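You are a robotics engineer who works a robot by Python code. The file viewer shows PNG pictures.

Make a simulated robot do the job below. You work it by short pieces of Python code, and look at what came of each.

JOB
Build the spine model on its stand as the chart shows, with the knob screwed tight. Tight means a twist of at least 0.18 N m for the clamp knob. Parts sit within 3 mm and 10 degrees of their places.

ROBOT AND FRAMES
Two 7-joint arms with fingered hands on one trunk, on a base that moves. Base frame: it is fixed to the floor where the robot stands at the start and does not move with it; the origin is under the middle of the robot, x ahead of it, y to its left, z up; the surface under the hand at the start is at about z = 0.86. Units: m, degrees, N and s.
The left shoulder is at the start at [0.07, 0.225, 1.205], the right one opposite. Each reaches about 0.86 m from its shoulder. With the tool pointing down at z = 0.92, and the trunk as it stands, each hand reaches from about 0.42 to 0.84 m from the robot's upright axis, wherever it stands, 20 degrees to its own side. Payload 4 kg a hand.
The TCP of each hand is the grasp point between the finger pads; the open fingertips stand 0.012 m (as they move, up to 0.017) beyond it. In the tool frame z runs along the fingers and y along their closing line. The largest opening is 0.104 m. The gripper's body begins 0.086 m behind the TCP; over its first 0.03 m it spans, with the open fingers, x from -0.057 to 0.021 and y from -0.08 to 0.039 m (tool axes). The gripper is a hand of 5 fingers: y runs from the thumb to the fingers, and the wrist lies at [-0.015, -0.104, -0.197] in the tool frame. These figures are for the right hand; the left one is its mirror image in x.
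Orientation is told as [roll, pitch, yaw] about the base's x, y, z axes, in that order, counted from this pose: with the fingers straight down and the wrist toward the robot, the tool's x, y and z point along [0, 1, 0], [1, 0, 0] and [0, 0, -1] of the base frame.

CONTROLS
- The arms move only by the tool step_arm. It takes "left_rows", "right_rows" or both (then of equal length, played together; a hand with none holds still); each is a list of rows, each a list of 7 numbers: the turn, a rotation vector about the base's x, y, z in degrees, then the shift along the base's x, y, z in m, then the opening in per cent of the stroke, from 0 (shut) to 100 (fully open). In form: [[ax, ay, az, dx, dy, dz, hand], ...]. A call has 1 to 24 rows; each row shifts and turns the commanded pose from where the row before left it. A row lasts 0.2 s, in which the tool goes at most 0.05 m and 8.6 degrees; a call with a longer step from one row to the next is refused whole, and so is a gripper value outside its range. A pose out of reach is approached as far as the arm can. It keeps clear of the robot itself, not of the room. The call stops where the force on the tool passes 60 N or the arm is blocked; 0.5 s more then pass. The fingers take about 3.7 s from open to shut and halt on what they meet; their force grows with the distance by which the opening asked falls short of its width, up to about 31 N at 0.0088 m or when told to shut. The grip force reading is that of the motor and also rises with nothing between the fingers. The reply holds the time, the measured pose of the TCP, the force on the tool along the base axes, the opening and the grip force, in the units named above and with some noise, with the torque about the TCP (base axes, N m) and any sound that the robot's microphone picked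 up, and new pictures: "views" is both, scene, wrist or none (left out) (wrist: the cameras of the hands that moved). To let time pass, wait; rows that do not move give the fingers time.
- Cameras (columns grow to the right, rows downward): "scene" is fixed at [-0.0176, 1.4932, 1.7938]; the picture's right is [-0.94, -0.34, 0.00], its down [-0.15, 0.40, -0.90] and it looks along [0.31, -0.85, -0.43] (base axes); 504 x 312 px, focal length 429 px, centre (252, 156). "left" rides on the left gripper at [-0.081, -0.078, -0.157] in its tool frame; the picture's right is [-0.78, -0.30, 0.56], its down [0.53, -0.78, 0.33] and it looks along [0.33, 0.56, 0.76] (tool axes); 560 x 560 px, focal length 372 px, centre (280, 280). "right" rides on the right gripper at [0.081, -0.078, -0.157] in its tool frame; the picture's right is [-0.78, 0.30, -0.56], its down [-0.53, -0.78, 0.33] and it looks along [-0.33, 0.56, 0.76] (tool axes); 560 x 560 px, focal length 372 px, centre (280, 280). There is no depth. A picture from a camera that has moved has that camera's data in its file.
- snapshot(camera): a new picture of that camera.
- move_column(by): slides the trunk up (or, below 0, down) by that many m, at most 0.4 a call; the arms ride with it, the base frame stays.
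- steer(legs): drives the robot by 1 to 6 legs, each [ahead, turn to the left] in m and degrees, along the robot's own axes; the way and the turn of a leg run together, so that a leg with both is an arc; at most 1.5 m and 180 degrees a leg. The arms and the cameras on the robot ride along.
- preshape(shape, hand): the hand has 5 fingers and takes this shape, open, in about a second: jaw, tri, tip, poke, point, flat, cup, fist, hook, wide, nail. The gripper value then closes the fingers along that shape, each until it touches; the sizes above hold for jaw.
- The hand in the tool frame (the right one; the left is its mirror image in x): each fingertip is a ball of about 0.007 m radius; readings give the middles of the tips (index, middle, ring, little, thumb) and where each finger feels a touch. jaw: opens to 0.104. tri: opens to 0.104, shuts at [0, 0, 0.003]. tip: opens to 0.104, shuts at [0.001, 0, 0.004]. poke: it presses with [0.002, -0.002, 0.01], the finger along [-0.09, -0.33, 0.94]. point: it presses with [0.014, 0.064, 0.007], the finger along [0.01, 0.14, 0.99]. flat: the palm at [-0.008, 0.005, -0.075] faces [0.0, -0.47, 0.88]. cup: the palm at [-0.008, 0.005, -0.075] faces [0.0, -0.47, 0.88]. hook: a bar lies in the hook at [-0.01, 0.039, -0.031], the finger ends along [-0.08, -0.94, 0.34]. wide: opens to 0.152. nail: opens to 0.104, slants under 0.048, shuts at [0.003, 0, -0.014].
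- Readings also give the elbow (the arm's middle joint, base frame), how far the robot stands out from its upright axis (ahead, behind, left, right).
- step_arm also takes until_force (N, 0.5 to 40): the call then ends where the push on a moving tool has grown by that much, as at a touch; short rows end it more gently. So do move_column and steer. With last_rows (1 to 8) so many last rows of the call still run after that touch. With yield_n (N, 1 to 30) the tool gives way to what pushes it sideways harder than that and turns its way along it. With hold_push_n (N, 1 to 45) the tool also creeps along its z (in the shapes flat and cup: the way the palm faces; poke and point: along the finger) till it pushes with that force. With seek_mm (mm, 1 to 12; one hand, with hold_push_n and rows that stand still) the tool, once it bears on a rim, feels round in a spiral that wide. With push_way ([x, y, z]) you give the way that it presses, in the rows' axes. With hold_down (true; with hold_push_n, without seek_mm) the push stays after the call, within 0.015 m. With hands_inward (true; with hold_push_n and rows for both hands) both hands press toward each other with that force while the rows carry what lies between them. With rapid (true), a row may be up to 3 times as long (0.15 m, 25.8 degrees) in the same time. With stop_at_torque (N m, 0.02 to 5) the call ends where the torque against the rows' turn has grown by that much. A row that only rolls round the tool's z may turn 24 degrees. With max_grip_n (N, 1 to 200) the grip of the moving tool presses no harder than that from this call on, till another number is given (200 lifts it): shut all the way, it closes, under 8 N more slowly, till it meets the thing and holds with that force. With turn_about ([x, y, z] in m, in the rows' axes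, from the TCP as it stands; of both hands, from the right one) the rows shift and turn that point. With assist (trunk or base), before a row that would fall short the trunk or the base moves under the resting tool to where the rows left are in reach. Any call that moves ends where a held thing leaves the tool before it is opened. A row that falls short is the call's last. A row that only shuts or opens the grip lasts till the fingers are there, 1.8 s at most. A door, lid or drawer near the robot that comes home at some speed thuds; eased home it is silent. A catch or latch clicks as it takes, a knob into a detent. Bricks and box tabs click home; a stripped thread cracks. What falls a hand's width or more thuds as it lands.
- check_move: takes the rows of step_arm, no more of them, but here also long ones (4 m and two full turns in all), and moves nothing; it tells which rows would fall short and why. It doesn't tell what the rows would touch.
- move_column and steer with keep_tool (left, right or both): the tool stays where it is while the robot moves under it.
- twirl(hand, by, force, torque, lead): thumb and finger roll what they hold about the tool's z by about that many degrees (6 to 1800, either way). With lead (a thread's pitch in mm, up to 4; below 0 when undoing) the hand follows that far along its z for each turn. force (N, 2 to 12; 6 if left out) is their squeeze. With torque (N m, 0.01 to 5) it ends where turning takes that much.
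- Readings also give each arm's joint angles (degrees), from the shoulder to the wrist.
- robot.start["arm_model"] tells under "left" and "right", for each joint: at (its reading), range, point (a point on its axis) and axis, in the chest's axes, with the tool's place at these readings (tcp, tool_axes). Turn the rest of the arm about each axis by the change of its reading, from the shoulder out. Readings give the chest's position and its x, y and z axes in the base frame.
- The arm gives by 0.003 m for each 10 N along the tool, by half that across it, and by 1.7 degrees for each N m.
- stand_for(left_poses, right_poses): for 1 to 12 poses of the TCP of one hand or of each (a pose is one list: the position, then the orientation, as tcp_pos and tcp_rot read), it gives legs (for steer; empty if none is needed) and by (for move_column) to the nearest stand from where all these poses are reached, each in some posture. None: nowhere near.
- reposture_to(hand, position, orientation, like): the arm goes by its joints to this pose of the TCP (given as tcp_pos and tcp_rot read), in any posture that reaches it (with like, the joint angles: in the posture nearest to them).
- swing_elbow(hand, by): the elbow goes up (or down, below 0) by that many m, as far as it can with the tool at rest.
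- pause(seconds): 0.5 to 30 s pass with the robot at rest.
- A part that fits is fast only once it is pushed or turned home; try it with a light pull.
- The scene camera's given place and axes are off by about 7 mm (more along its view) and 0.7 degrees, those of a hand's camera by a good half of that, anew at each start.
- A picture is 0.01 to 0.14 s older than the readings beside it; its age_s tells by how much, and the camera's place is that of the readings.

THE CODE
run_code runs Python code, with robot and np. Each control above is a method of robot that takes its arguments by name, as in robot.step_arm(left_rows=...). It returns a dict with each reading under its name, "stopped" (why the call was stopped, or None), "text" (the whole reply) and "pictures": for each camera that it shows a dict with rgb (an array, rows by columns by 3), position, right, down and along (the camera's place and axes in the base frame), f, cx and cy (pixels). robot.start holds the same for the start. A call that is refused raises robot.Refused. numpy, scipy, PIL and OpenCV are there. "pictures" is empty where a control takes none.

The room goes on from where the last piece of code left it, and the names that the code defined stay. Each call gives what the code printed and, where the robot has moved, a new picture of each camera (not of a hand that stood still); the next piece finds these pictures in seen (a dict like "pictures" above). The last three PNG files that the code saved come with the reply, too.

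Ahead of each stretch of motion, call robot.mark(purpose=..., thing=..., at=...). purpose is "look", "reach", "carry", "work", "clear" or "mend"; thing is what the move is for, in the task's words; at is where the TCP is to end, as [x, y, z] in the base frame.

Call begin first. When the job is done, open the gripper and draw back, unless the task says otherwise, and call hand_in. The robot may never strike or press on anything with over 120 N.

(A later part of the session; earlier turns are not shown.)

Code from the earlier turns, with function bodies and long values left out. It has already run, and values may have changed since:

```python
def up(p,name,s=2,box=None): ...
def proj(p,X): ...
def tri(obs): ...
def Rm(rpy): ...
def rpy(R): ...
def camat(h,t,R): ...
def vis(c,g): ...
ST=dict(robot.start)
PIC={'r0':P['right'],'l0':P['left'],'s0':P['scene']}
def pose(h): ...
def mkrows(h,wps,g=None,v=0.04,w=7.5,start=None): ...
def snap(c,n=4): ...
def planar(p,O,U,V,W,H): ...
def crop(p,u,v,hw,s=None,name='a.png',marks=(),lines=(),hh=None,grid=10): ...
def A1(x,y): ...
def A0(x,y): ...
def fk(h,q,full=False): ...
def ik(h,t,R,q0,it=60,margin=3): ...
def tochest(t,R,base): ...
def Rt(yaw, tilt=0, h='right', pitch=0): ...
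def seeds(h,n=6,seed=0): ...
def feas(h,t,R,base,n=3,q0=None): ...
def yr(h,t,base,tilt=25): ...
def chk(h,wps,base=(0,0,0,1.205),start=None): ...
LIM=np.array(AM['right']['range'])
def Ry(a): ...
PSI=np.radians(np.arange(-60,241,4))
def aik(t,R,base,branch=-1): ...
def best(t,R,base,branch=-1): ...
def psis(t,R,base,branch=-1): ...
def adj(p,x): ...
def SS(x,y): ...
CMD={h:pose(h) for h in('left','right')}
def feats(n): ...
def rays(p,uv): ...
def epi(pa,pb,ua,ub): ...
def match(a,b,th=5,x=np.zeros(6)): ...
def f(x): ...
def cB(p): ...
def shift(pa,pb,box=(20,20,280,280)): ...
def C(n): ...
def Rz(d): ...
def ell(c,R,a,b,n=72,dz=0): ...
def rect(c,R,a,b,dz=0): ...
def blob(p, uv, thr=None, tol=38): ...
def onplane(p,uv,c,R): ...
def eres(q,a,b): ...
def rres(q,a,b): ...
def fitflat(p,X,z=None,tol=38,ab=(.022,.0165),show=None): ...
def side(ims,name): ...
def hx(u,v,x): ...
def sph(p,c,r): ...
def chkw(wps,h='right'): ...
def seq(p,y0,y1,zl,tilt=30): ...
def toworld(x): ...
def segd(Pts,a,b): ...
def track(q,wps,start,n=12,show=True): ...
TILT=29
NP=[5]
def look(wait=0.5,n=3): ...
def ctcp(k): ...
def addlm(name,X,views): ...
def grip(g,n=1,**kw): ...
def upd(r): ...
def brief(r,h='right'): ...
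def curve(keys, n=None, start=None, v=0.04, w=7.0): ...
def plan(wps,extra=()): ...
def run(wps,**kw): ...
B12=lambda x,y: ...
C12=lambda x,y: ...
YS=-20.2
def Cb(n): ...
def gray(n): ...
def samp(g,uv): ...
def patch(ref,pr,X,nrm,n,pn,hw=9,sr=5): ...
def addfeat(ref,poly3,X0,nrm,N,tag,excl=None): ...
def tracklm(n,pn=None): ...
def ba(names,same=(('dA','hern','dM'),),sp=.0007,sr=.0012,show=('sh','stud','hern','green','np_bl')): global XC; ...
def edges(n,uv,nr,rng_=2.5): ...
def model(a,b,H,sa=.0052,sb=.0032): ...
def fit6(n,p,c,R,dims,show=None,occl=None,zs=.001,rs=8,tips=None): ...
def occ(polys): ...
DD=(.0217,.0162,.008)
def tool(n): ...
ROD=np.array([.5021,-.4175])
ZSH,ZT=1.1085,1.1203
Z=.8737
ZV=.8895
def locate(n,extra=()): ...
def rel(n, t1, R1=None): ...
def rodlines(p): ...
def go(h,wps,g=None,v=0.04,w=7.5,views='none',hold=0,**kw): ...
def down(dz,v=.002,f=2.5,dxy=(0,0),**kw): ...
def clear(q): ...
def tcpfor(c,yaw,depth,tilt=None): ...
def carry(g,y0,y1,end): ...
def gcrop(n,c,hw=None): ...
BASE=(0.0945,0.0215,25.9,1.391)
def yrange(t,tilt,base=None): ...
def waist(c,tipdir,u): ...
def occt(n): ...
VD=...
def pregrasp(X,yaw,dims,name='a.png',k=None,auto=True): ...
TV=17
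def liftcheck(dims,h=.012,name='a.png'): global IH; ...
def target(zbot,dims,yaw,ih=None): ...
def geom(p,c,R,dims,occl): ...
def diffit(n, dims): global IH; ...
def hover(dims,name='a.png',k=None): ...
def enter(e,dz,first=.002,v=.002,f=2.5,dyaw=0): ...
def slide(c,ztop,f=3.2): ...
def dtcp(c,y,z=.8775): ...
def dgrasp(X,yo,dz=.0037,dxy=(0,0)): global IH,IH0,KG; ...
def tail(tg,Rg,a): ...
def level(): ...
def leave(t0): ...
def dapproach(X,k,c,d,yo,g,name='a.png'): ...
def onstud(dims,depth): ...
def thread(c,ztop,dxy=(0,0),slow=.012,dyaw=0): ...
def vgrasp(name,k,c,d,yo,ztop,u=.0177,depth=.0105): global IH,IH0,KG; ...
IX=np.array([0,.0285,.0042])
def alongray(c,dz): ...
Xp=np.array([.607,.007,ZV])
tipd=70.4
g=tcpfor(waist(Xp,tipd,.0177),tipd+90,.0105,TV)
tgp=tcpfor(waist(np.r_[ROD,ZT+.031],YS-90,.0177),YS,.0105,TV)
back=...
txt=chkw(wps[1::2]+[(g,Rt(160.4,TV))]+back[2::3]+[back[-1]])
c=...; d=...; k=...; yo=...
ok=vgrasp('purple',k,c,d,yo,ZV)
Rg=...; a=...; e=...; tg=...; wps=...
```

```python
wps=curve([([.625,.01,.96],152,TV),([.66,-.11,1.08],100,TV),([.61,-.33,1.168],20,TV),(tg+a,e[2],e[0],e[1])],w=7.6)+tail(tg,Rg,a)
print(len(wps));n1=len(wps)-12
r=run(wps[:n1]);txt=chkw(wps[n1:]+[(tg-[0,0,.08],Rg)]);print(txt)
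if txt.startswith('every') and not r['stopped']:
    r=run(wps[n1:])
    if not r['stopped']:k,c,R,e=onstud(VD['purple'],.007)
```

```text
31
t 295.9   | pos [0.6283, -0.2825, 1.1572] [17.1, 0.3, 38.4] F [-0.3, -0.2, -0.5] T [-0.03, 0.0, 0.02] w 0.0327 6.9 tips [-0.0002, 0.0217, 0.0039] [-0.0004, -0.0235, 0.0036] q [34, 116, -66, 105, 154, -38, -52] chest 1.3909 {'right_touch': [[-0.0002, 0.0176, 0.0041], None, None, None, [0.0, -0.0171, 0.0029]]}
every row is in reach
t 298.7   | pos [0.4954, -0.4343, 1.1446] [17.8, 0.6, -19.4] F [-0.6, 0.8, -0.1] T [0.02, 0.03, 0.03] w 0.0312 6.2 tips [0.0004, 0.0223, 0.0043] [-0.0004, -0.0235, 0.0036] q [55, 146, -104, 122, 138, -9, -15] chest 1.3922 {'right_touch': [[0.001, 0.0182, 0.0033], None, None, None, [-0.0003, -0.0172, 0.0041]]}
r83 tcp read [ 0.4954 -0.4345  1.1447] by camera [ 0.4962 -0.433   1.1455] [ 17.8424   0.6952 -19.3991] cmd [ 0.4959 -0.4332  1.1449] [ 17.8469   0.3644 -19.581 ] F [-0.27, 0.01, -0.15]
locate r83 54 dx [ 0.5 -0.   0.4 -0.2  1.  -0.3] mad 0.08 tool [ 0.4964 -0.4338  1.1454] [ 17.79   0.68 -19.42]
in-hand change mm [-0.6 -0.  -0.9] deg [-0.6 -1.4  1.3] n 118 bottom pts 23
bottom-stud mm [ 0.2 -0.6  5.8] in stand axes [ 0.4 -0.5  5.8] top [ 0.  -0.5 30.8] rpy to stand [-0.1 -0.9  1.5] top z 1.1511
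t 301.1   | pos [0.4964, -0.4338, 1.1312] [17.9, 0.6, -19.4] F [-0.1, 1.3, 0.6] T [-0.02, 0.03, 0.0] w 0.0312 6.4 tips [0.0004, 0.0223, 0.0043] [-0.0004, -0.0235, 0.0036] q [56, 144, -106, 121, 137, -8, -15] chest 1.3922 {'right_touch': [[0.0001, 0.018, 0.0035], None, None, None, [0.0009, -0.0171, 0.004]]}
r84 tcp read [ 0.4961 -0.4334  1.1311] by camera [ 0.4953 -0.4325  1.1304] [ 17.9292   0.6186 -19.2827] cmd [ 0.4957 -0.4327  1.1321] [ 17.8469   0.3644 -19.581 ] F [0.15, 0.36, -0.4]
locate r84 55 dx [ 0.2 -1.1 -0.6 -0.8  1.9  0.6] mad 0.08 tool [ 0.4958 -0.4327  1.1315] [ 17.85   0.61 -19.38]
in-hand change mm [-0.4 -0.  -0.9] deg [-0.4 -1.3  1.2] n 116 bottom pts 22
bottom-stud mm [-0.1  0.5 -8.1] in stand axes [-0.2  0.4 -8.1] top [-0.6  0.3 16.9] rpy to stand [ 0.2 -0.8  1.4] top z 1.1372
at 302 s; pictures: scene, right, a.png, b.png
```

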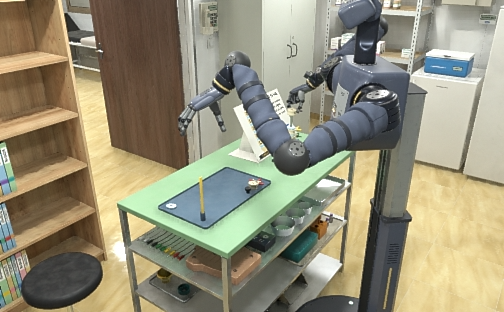

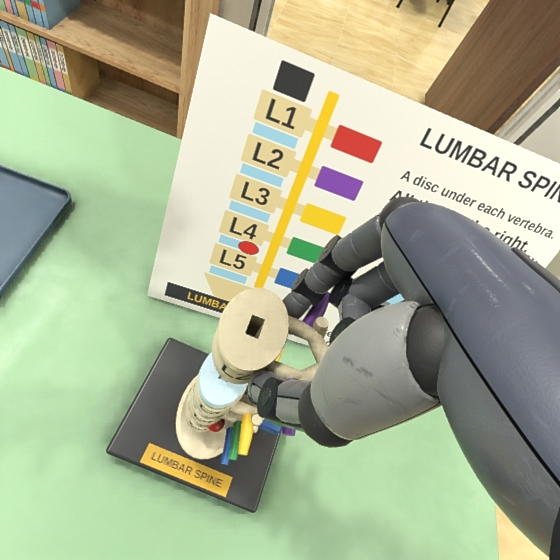

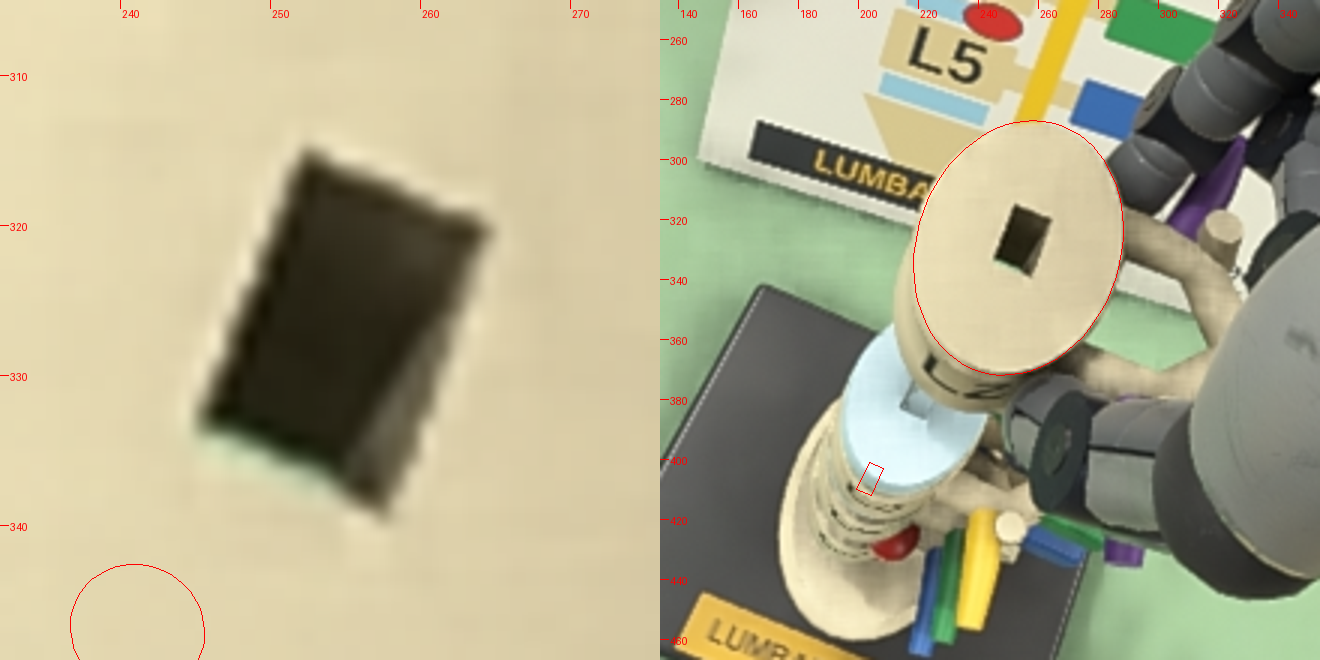

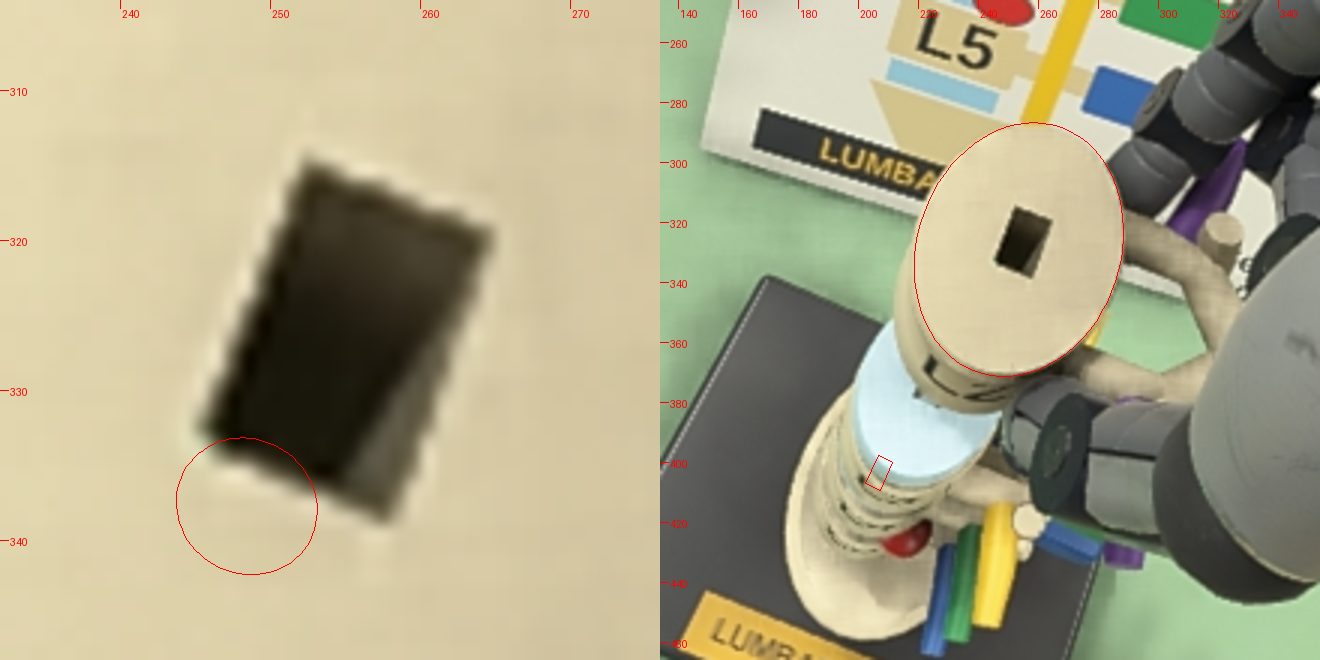

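```python
r=thread(c,1.075,(0.0001,-.0003),dyaw=-1)
k,c,R,e=hover(VD['purple'])
```

```text
t 306.9 STOP: stopped in row 22 (right hand): the force on the tool changed by as much as was asked; the commanded pose now  | pos [0.4959, -0.4345, 1.0665] [17.8, 0.6, -20.4] F [0.2, 1.7, 1.2] T [0.02, 0.01, 0.05] w 0.032 6.7 tips [0.0004, 0.0223, 0.0043] [0.0017, -0.0226, 0.003] q [62, 136, -117, 117, 133, 0, -16] chest 1.3922 {'right_touch': [[0.0004, 0.0178, 0.0033], None, None, None, [0.0017, -0.017, 0.0032]], 'stopped in row 22 (right hand)': "the force on the tool changed by as much as was asked; the commanded pose now lies on the row's line, as far along as the tool got"}
r85 tcp read [ 0.4958 -0.4344  1.0666] by camera [ 0.4963 -0.4333  1.0676] [ 17.767    0.6026 -20.2076] cmd [ 0.4955 -0.4329  1.0665] [ 17.8469   0.3644 -20.581 ] F [0.63, 0.0, 1.34]
locate r85 56 dx [ 0.6 -0.2  0.2 -1.9  0.9  2.7] mad 0.08 tool [ 0.4962 -0.434   1.0676] [ 17.78   0.67 -20.39]
in-hand change mm [ 0.   0.3 -0.2] deg [ 0.4 -1.1 -0.1] n 99 bottom pts 25
bottom-stud mm [  1.   -0.5 -71.3] in stand axes [  1.1  -0.1 -71.3] top [  0.9  -0.5 -46.3] rpy to stand [ 0.9 -0.6 -0.9] top z 1.074
at 307 s; pictures: scene, right, a.png
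```

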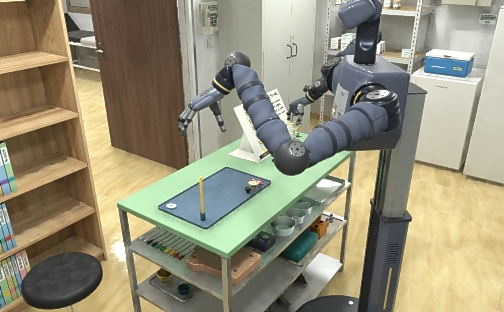

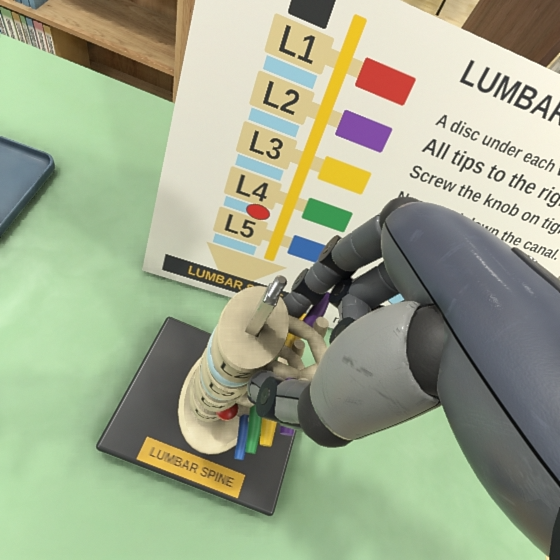

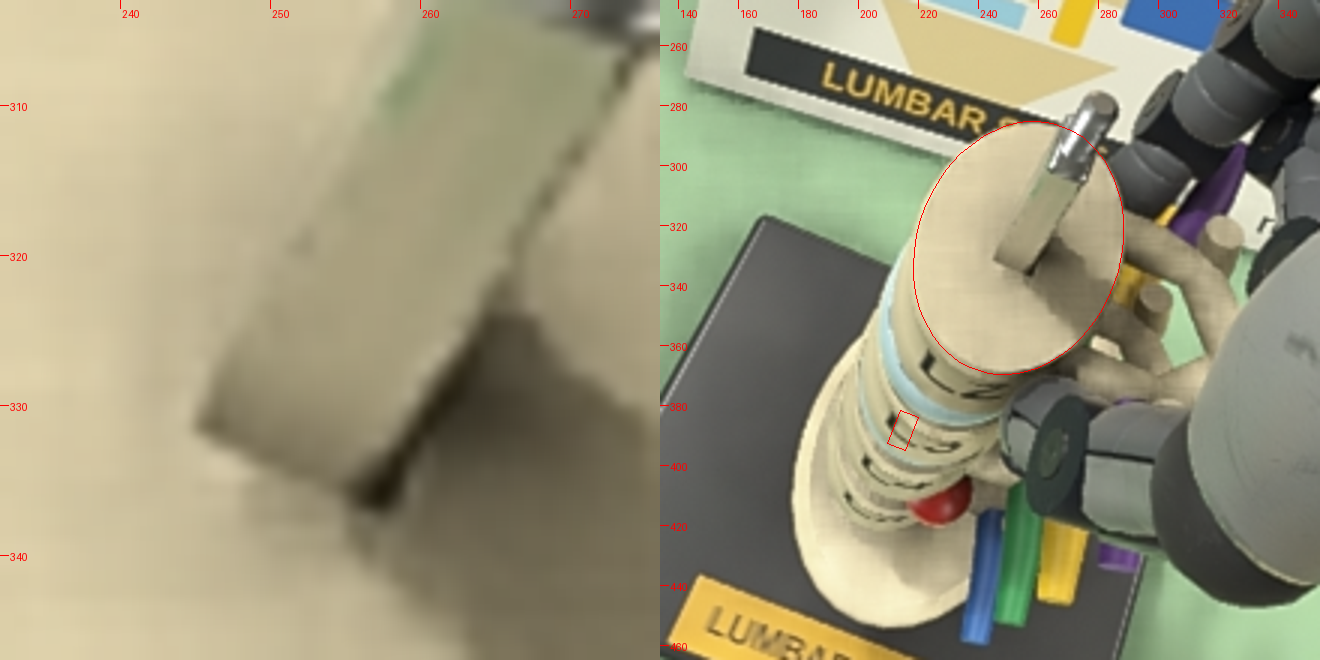

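```python
print(BASE,ST['chest position'],{k:v for k,v in ST.items() if 'stand' in k or 'elbow' in k})
Xd=np.array([.8365,.1825,Z])
print('yaw     ',' '.join('%3d'%y for y in range(-180,180,15)))
for dz in (0,-.1,-.2,-.3):
    b=list(BASE);b[-1]=BASE[-1]+dz
    print(dz,'\t',yrange(Xd+[0,0,.005],29,tuple(b)))
for y in (92.5,-87.5,2.5):
    r=robot.stand_for(right_poses=[[*map(float,Xd+[0,0,.004]),29,0,y]]);print(y,{k:r[k] for k in r if k in('legs','by')},r['text'][:200])
s=snap('scene');up(s,'a.png',2.5)
```

```text
(0.0945, 0.0215, 25.9, 1.391) [0.0936, 0.0213, 1.3922] {'left_elbow': [0.247, 0.5208, 1.3311], 'right_elbow': [0.1766, -0.4564, 1.4904], 'stands out': [0.656, 0.27, 0.463, 0.662]}
yaw      -180 -165 -150 -135 -120 -105 -90 -75 -60 -45 -30 -15   0  15  30  45  60  75  90 105 120 135 150 165
0 	  -9  -9  -9  -9  -9  -9  -9  -9  -9  -9  28  32  26  -9  -9  -9  -9  -9  -9  -9  -9  -9  -9  -9
-0.1 	  -9  -9  -9  -9  -9  -9  -9  -9  27  37  44  49  51  47  30  -9  -9  -9  -9  -9  -9  -9  -9  -9
-0.2 	  -9  -9  -9  -9  -9  -9  -9  23  28  36  47  55  58  58  49  27  -9  -9  -9  -9  -9  -9  -9  -9
-0.3 	  -9  -9  -9  -9  -9  -9  -9  20  25  34  45  54  60  61  57  39  -9  -9  -9  -9  -9  -9  -9  -9
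92.5 {'legs': [[0.0, 20.0], [0.8779, 0.0], [0.0, -20.0]], 'by': -0.1} legs: [[0.0, 20.0], [0.8779, 0.0], [0.0, -20.0]]
by: -0.1
-87.5 {'legs': [[0.0, 45.0], [0.1061, 0.0], [0.0, -30.0]], 'by': -0.2} legs: [[0.0, 45.0], [0.1061, 0.0], [0.0, -30.0]]
by: -0.2
2.5 {'legs': [[0.0, 15.0]], 'by': -0.2} legs: [[0.0, 15.0]]
by: -0.2
at 307 s; pictures: scene, a.png
```

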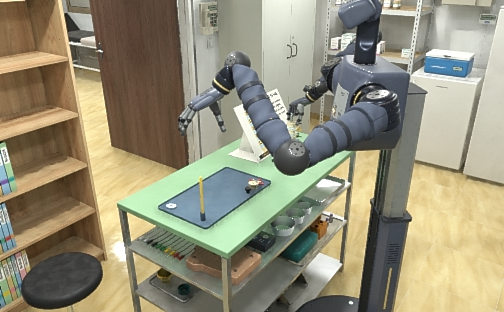

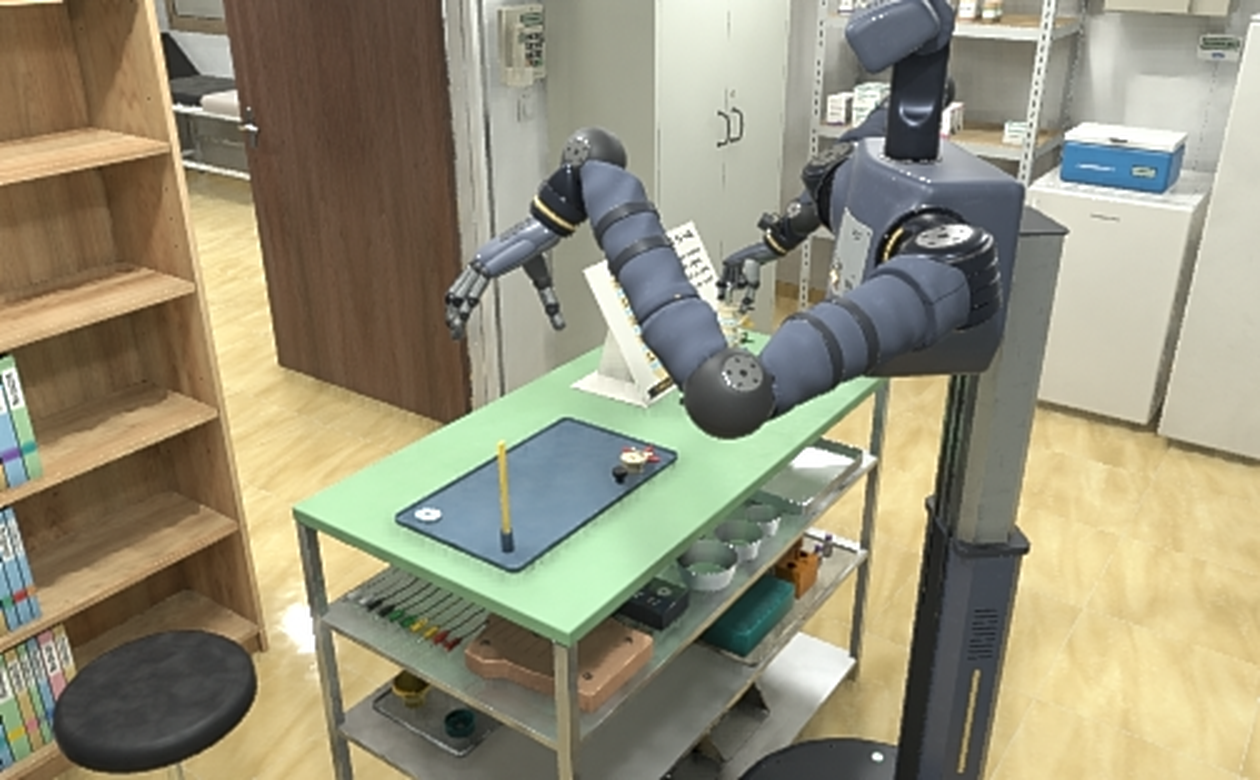

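```python
print('yaw           ',' '.join('%3d'%y for y in range(-180,180,15)))
for p in [(.80,.14),(.77,.11),(.74,.08),(.71,.05),(.68,.02),(.66,.0),(.66,.08),(.7,0.0)]:
    print('%.2f %5.2f    '%p,yrange(np.r_[p,.8775],29))
t0,Rc=CMD['right']
R5=Rt(0,TILT);g=Xd+[0,0,.0064]-R5@IX;print(g,best(g,R5,BASE),best(g+[0,0,.02],R5,BASE))
w0=[(t0+[0,-.001,.012],Rc)]
print(leave(t0))
keys=leave(t0)+[([.65,-.25,1.13],-4,25),([.76,.02,1.0],0,TILT),(g+[-.003,-.012,.04],0,TILT),(g+[0,0,.02],0,TILT)]
wps=w0+curve(keys,start=w0[-1]);plan(wps,[(g,R5),(g+[-.165,-.155,0],R5)])
```

```text
yaw            -180 -165 -150 -135 -120 -105 -90 -75 -60 -45 -30 -15   0  15  30  45  60  75  90 105 120 135 150 165
0.80  0.14      -9  -9  -9  -9  -9  -9  -9  -9  27  36  44  49  51  43  24  -9  -9  -9  -9  -9  -9  -9  -9  -9
0.77  0.11      -9  -9  -9  -9  -9  -9  -9  23  32  40  48  55  59  57  45  23  -9  -9  -9  -9  -9  -9  -9  -9
0.74  0.08      -9  -9  -9  -9  -9  -9  19  27  35  44  51  58  64  66  58  44  18  -9  -9  -9  -9  -9  -9  -9
0.71  0.05      -9  -9  -9  -9  -2  14  20  27  35  44  54  57  60  66  68  57  42  11  -9  -9  -9  -9  -9  -9
0.68  0.02      -9  -9  -9  14  17  16  20  26  35  44  50  50  53  58  66  66  55  39  11  -9  -9  -9  -9  -9
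0.66  0.00      -9  -9  19  22  23  21  20  27  35  44  45  46  49  54  61  68  61  49  33  -9  -9  -9  -9  -9
0.66  0.08      -9  -9  -9  -9  13  15  16  22  30  39  49  51  53  57  63  66  59  45  24  -9  -9  -9  -9  -9
0.70  0.00      -9  -9  -9   9  14  16  22  29  37  47  52  53  56  62  70  61  47  28  -9  -9  -9  -9  -9  -9
[0.808  0.1805 0.8838] (43, 72, array([ 49.,  20., -71.,  45.,  27., -25.,  86.])) (47, 88, array([ 56.,  24., -88.,  51.,  29., -25., 100.]))
[(array([ 0.4935, -0.4409,  1.0987]), -20, 19), ([0.498, -0.455, 1.125], -17, 19), ([0.545, -0.42, 1.16], -10, 21)]
rows 26 ok False end [-65. 146.   2. 120. 163.  40.  15.] margin [  1.   1.  31.  23.   1.  75. 144.] {'rod': 0.089, 'chart': 0.194, 'nerve': 0.244, 'cam': 0.107, 'h_rod': 0.015, 'h_chart': 0.121, 'h_nerve': 0.15}
every row is in reach
at 307 s; pictures: scene
```

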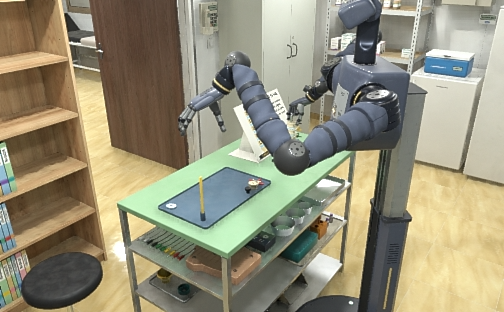

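```python
robot.mark(purpose='clear',thing='L2 vertebra (purple)',at=[.545,-.42,1.16])
grip(50)
n1=int(np.argmin([np.linalg.norm(w[0]-[.545,-.42,1.16]) for w in wps]))+1
r=run(wps[:n1])
robot.mark(purpose='reach',thing='fifth disc',at=g.tolist())
r=run([(p,R,41) for p,R in wps[n1:]])
k,c,R,d,yo=pregrasp(Xd,2.5,DD)
up(PIC[k],'b.png',2);print(ST['right_elbow'])
```

```text
t 308.9   | pos [0.4959, -0.4346, 1.0661] [17.9, 0.7, -20.4] F [0.2, 0.01, 0.48] T [-0.02, 0.01, 0.0] w 0.0522 0.0 tips [-0.0003, 0.0322, 0.0037] [-0.0003, -0.0342, 0.0029] q [62, 136, -118, 117, 133, 0, -16] chest 1.3922 {}
t 311.2   | pos [0.548, -0.4167, 1.1596] [21.3, 0.3, -9.7] F [0.6, 1.0, -0.2] T [-0.01, -0.05, 0.02] w 0.0526 0.0 tips [-0.0003, 0.0322, 0.0037] [-0.0003, -0.0342, 0.0029] q [62, 139, -98, 114, 136, -22, -15] chest 1.3928 {}
t 316.5   | pos [0.8078, 0.1799, 0.9045] [29.1, 0.2, 0.2] F [-0.2, -1.0, 0.4] T [-0.01, 0.02, 0.0] w 0.0434 0.0 tips [0.0002, 0.0282, 0.0039] [0.0001, -0.0289, 0.0033] q [57, 24, -90, 51, 30, -24, 101] chest 1.3931 {}
r86 tcp read [0.8082 0.1798 0.9047] by camera [0.8087 0.1792 0.9052] [28.9999  0.0865  0.1312] cmd [0.808  0.1805 0.9038] [29.  0.  0.] F [0.22, 0.22, -0.14]
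fit r86 c [0.8363 0.1822 0.8745] rpy [0.  0.2 3.8] normal [0.004 0.    1.   ] n 125 mad 0.16
a.png origin 230 268 scale 8
offset mm along/across pinch [28.   1.3  0. ] yaw diff 3.7 depth -27.7
[0.5408, -0.1413, 1.2267]
at 317 s; pictures: scene, right, a.png, b.png
```

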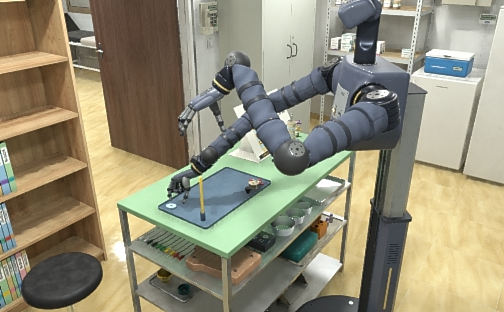

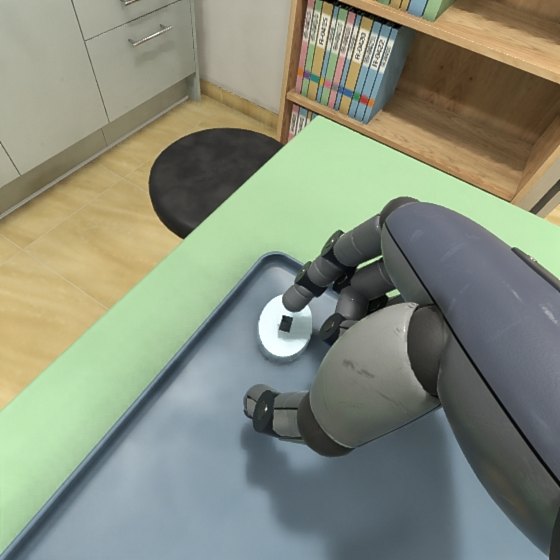

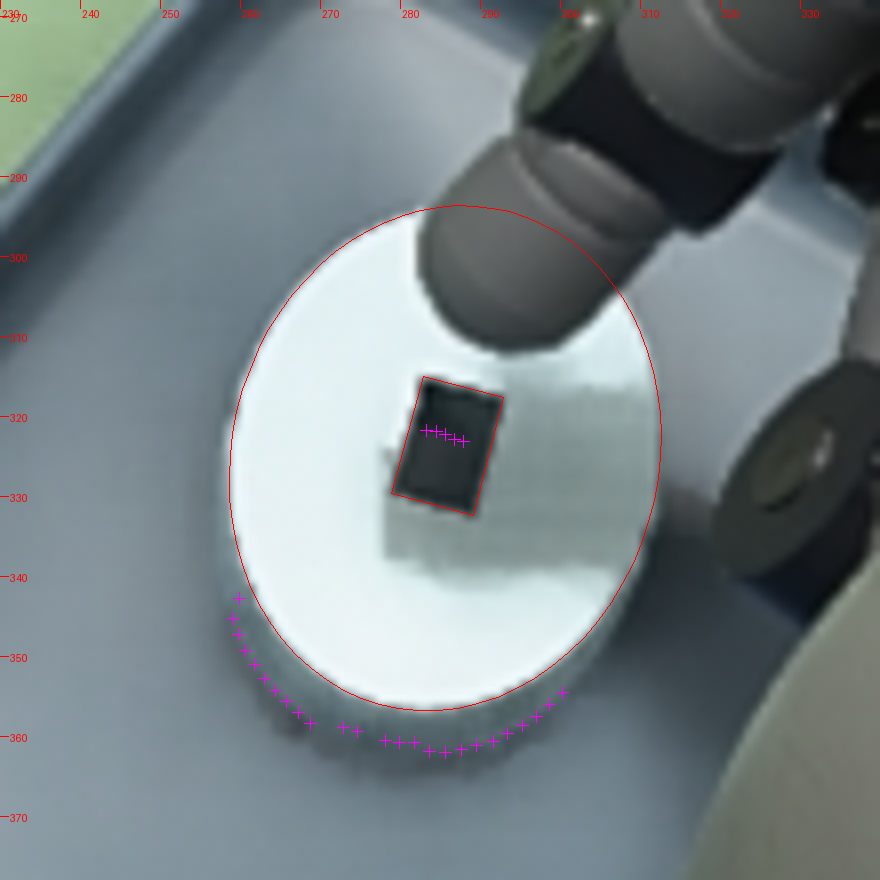

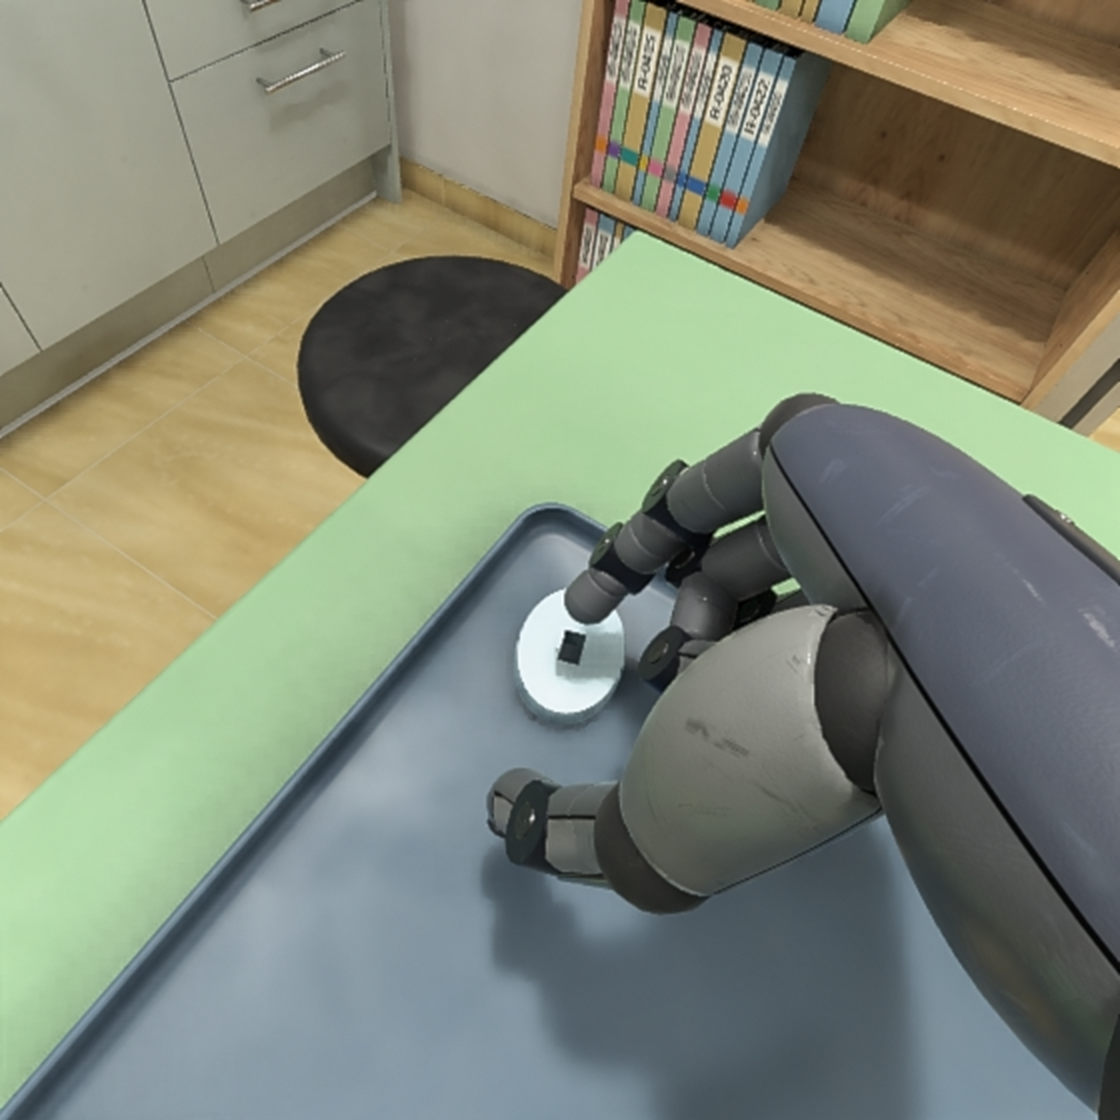

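```python
t,Rt_=tool(k);sh=c-(t+Rt_@IX);t0,Rc=CMD['right'];print(sh)
g=np.r_[t0[:2]+sh[:2]*.8,.8815]
r=go('right',[(g+[0,0,.006],None,None,.005),(g,None,None,.001)],until_force=2.2)
print(CMD['right'][0])
if ST.get('right_touch') and ST['right_touch'][0]:
    t1=CMD['right'][0].copy();D=np.array([.662-.8363,.05-.1822,0]);u=D/np.linalg.norm(D)
    robot.mark(purpose='carry',thing='fifth disc (drawn into reach)',at=(t1+D).tolist())
    r=go('right',[(t1+u*.003,None,None,.003),(t1+u*.04,None,None,.007)])
k=look(0);crop(PIC[k],280,330,90,6,'a.png',grid=20)
```

```text
[-0.0009  0.0009 -0.027 ]
t 319.8 STOP: stopped in row 10 (right hand): the force on the tool changed by as much as was asked; the commanded pose now  | pos [0.8078, 0.1793, 0.8828] [29.1, 0.1, 0.1] F [-0.4, -0.2, 1.0] T [0.02, 0.02, -0.07] w 0.0434 0.1 tips [0.0002, 0.0282, 0.0039] [0.0001, -0.0289, 0.0033] q [55, 21, -90, 44, 30, -21, 100] chest 1.3928 {'right_touch': [[0.0001, 0.0312, 0.0105], None, None, None, None], 'stopped in row 10 (right hand)': "the force on the tool changed by as much as was asked; the commanded pose now lies on the row's line, as far along as the tool got"}
[0.8073 0.1812 0.8828]
t 322.4   | pos [0.7769, 0.1566, 0.8838] [29.0, 0.0, 0.1] F [-0.6, 0.7, 0.4] T [0.0, 0.0, 0.01] w 0.0406 0.0 tips [0.0002, 0.0282, 0.0039] [0.0001, -0.0289, 0.0033] q [51, 29, -84, 59, 18, -27, 107] chest 1.3928 {}
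r87 tcp read [0.7769 0.1566 0.8838] by camera [0.7771 0.157  0.8843] [29.0302  0.0437  0.152 ] cmd [0.7754 0.157  0.8828] [29.  0.  0.] F None
a.png origin 190 240 scale 6
at 323 s; pictures: scene, right, a.png
```

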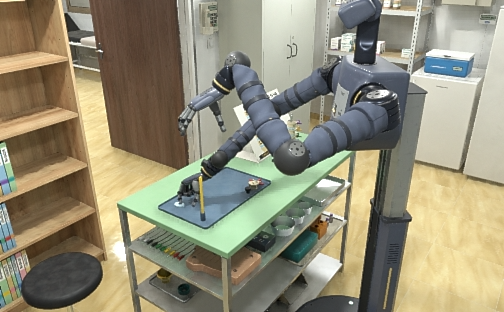

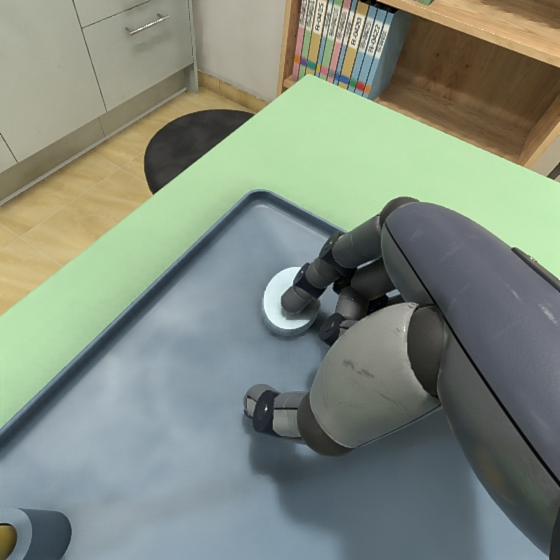

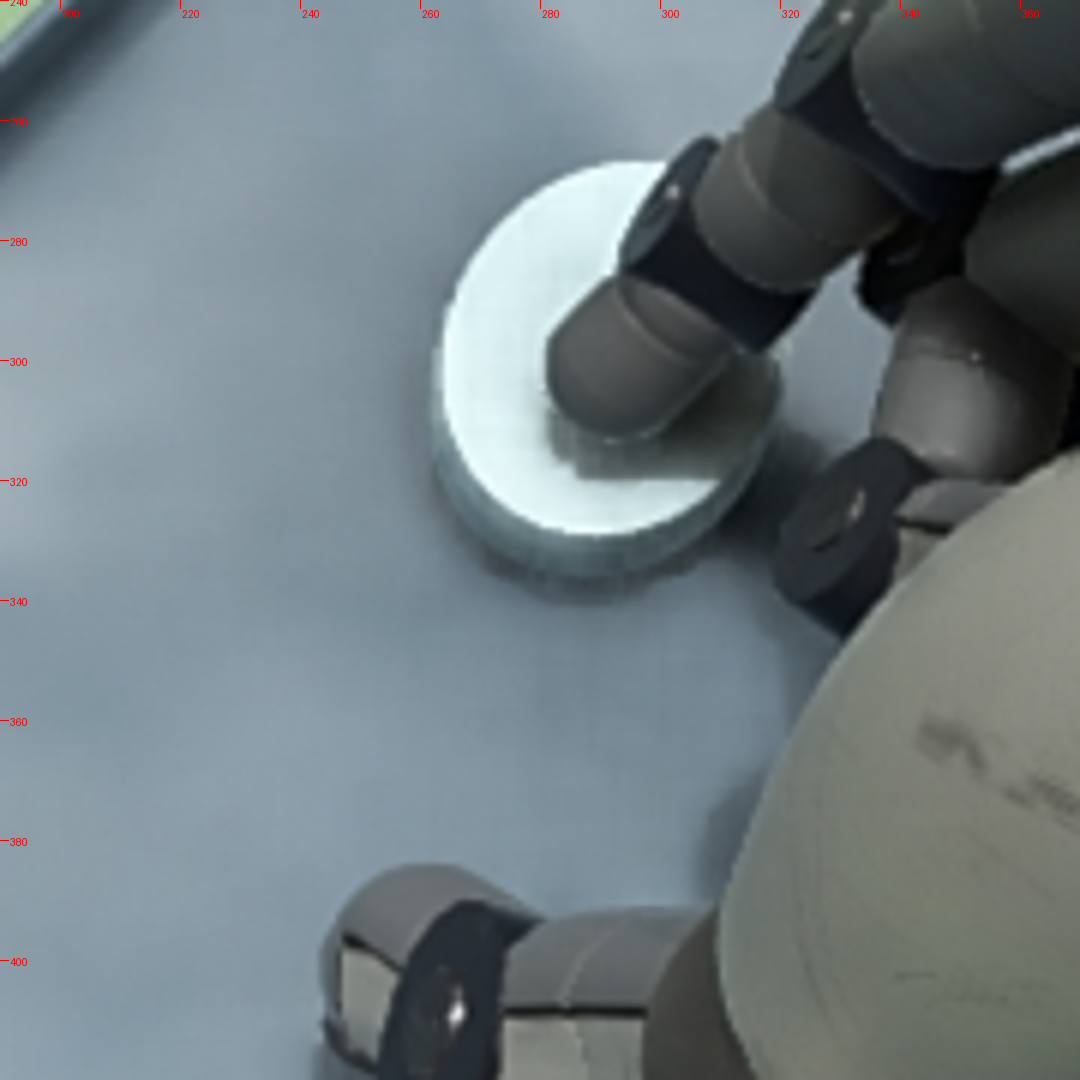

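```python
t2=CMD['right'][0].copy();end=t1+D+[0,0,-.001]
r=go('right',[(t2+u*.002+[0,0,-.001],None,None,.003),(end-u*.004,None,None,.008),(end,None,None,.004)])
robot.mark(purpose='reach',thing='fifth disc',at=[.662,.05,.8775])
R1=Rt(8,TILT);r=go('right',[(end+[0,0,.008],None,None,.008),(end+[.008,0,.022],R1,None,.02)])
k,c,R,d,yo=pregrasp(np.r_[.662,.05,Z],5,DD)
```

```text
t 327.8   | pos [0.6322, 0.0492, 0.8829] [29.1, -0.1, 0.2] F [0.3, 0.4, 2.5] T [0.02, -0.06, 0.04] w 0.0422 0.1 tips [0.0002, 0.0282, 0.0039] [0.0001, -0.0289, 0.0033] q [30, 51, -77, 98, -7, -41, 124] chest 1.3929 {'right_touch': [[-0.0035, 0.0287, 0.0104], None, None, None, None]}
t 328.8   | pos [0.6411, 0.0497, 0.9027] [28.9, 0.0, 8.0] F [-0.4, -0.4, 0.1] T [0.01, -0.01, -0.03] w 0.043 0.0 tips [0.0001, 0.0296, 0.0038] [0.0001, -0.0289, 0.0033] q [37, 55, -82, 99, 0, -33, 117] chest 1.3929 {}
r88 tcp read [0.6408 0.0496 0.9028] by camera [0.6419 0.0499 0.9029] [28.9221 -0.0348  7.9617] cmd [0.641  0.049  0.9038] [29.  0.  8.] F [0.08, 0.47, -0.22]
fit r88 c [0.6677 0.0524 0.8733] rpy [-0.   0.1 -5.7] normal [0.002 0.    1.   ] n 119 mad 0.16
a.png origin 236 272 scale 8
offset mm along/across pinch [26.2 -2.7  0. ] yaw diff -13.6 depth -26.7
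at 329 s; pictures: scene, right, a.png
```

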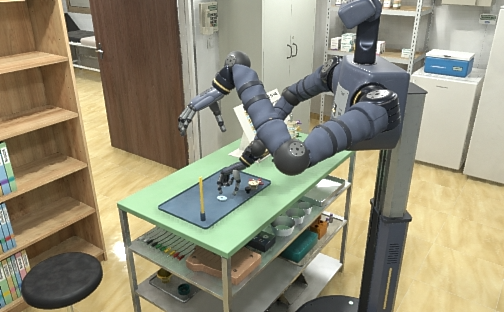

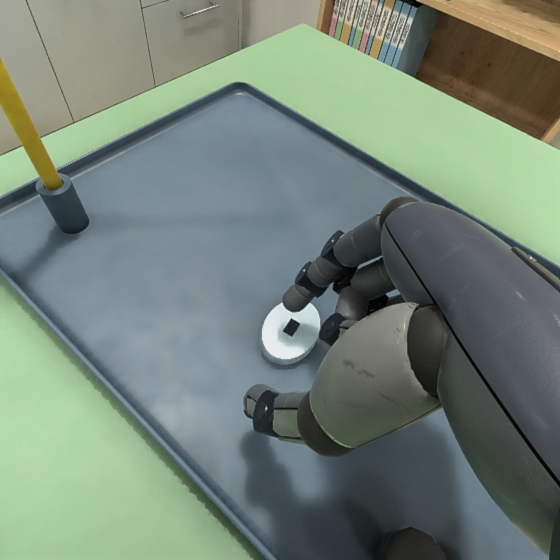

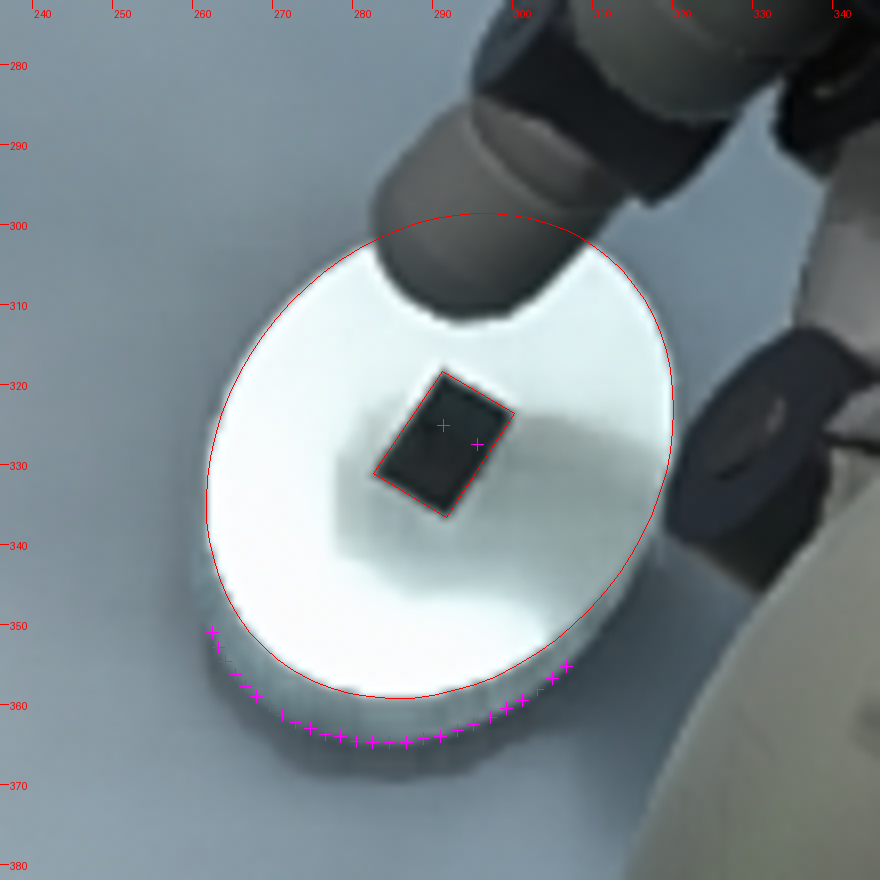

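```python
X=np.r_[c[:2]-[.0007,.0003],Z];yh=yo+90;g=dtcp(X,yh)+[-.001,0,0];print(g,yh,best(g,Rt(yh,TILT),BASE))
wps=curve([((CMD['right'][0]+g)/2*[1,1,0]+[0,0,.912],45,TILT),(g+[0,0,.024],yh,TILT)])
txt=chkw(wps+[(g,Rt(yh,TILT))]);print(txt)
if txt.startswith('every'):
    run(wps)
    k,c,R,d,yo=pregrasp(X,yh+90,DD,'b.png')
    if np.linalg.norm(d)<.006:k,c,R,d,yo=dapproach(X,k,c,d,yo,g)
```

```text
[0.6679 0.0529 0.8775] 84.32729889504394 (32, 32, array([ 39.,  19., -18.,  34.,  73., -82., -66.]))
every row is in reach
t 332.3   | pos [0.6647, 0.0548, 0.9002] [29.0, 0.2, 84.3] F [0.0, 0.5, -0.3] T [-0.02, -0.01, 0.01] w 0.043 0.2 tips [0.0001, 0.0296, 0.0038] [0.0001, -0.0289, 0.0033] q [69, 30, -128, 42, -5, 57, 100] chest 1.392 {}
r89 tcp read [0.6648 0.055  0.9004] by camera [0.6666 0.0531 0.9008] [29.0997  0.1634 84.34  ] cmd [0.6679 0.0529 0.9015] [29.      0.     84.3273] F [0.02, -0.23, 0.41]
fit r89 c [0.667  0.0513 0.8735] rpy [  0.1  -0.  174.2] normal [0.    0.001 1.   ] n 91 mad 0.11
b.png origin 222 312 scale 8
offset mm along/across pinch [-1.4 -2.2  0. ] yaw diff -0.1 depth -24.4
t 334.3   | pos [0.6675, 0.0531, 0.8801] [28.9, 0.2, 84.3] F [-0.7, 0.1, -0.3] T [-0.03, -0.02, 0.02] w 0.043 0.1 tips [0.0001, 0.0296, 0.0038] [0.0001, -0.0289, 0.0033] q [65, 27, -126, 35, -4, 60, 98] chest 1.392 {}
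r90 tcp read [0.6673 0.0533 0.88  ] by camera [0.6677 0.0535 0.881 ] [29.01    0.1059 84.2357] cmd [0.6689 0.0524 0.8805] [29.      0.     84.2289] F [-0.21, -0.02, 0.24]
fit r90 c [0.6672 0.0528 0.8742] rpy [  0.1  -0.  175. ] normal [0.    0.002 1.   ] n 117 mad 0.13
a.png origin 225 295 scale 8
offset mm along/across pinch [-0.4 -1.3  0. ] yaw diff 0.7 depth -3.8
at 335 s; pictures: scene, right, b.png, a.png
```

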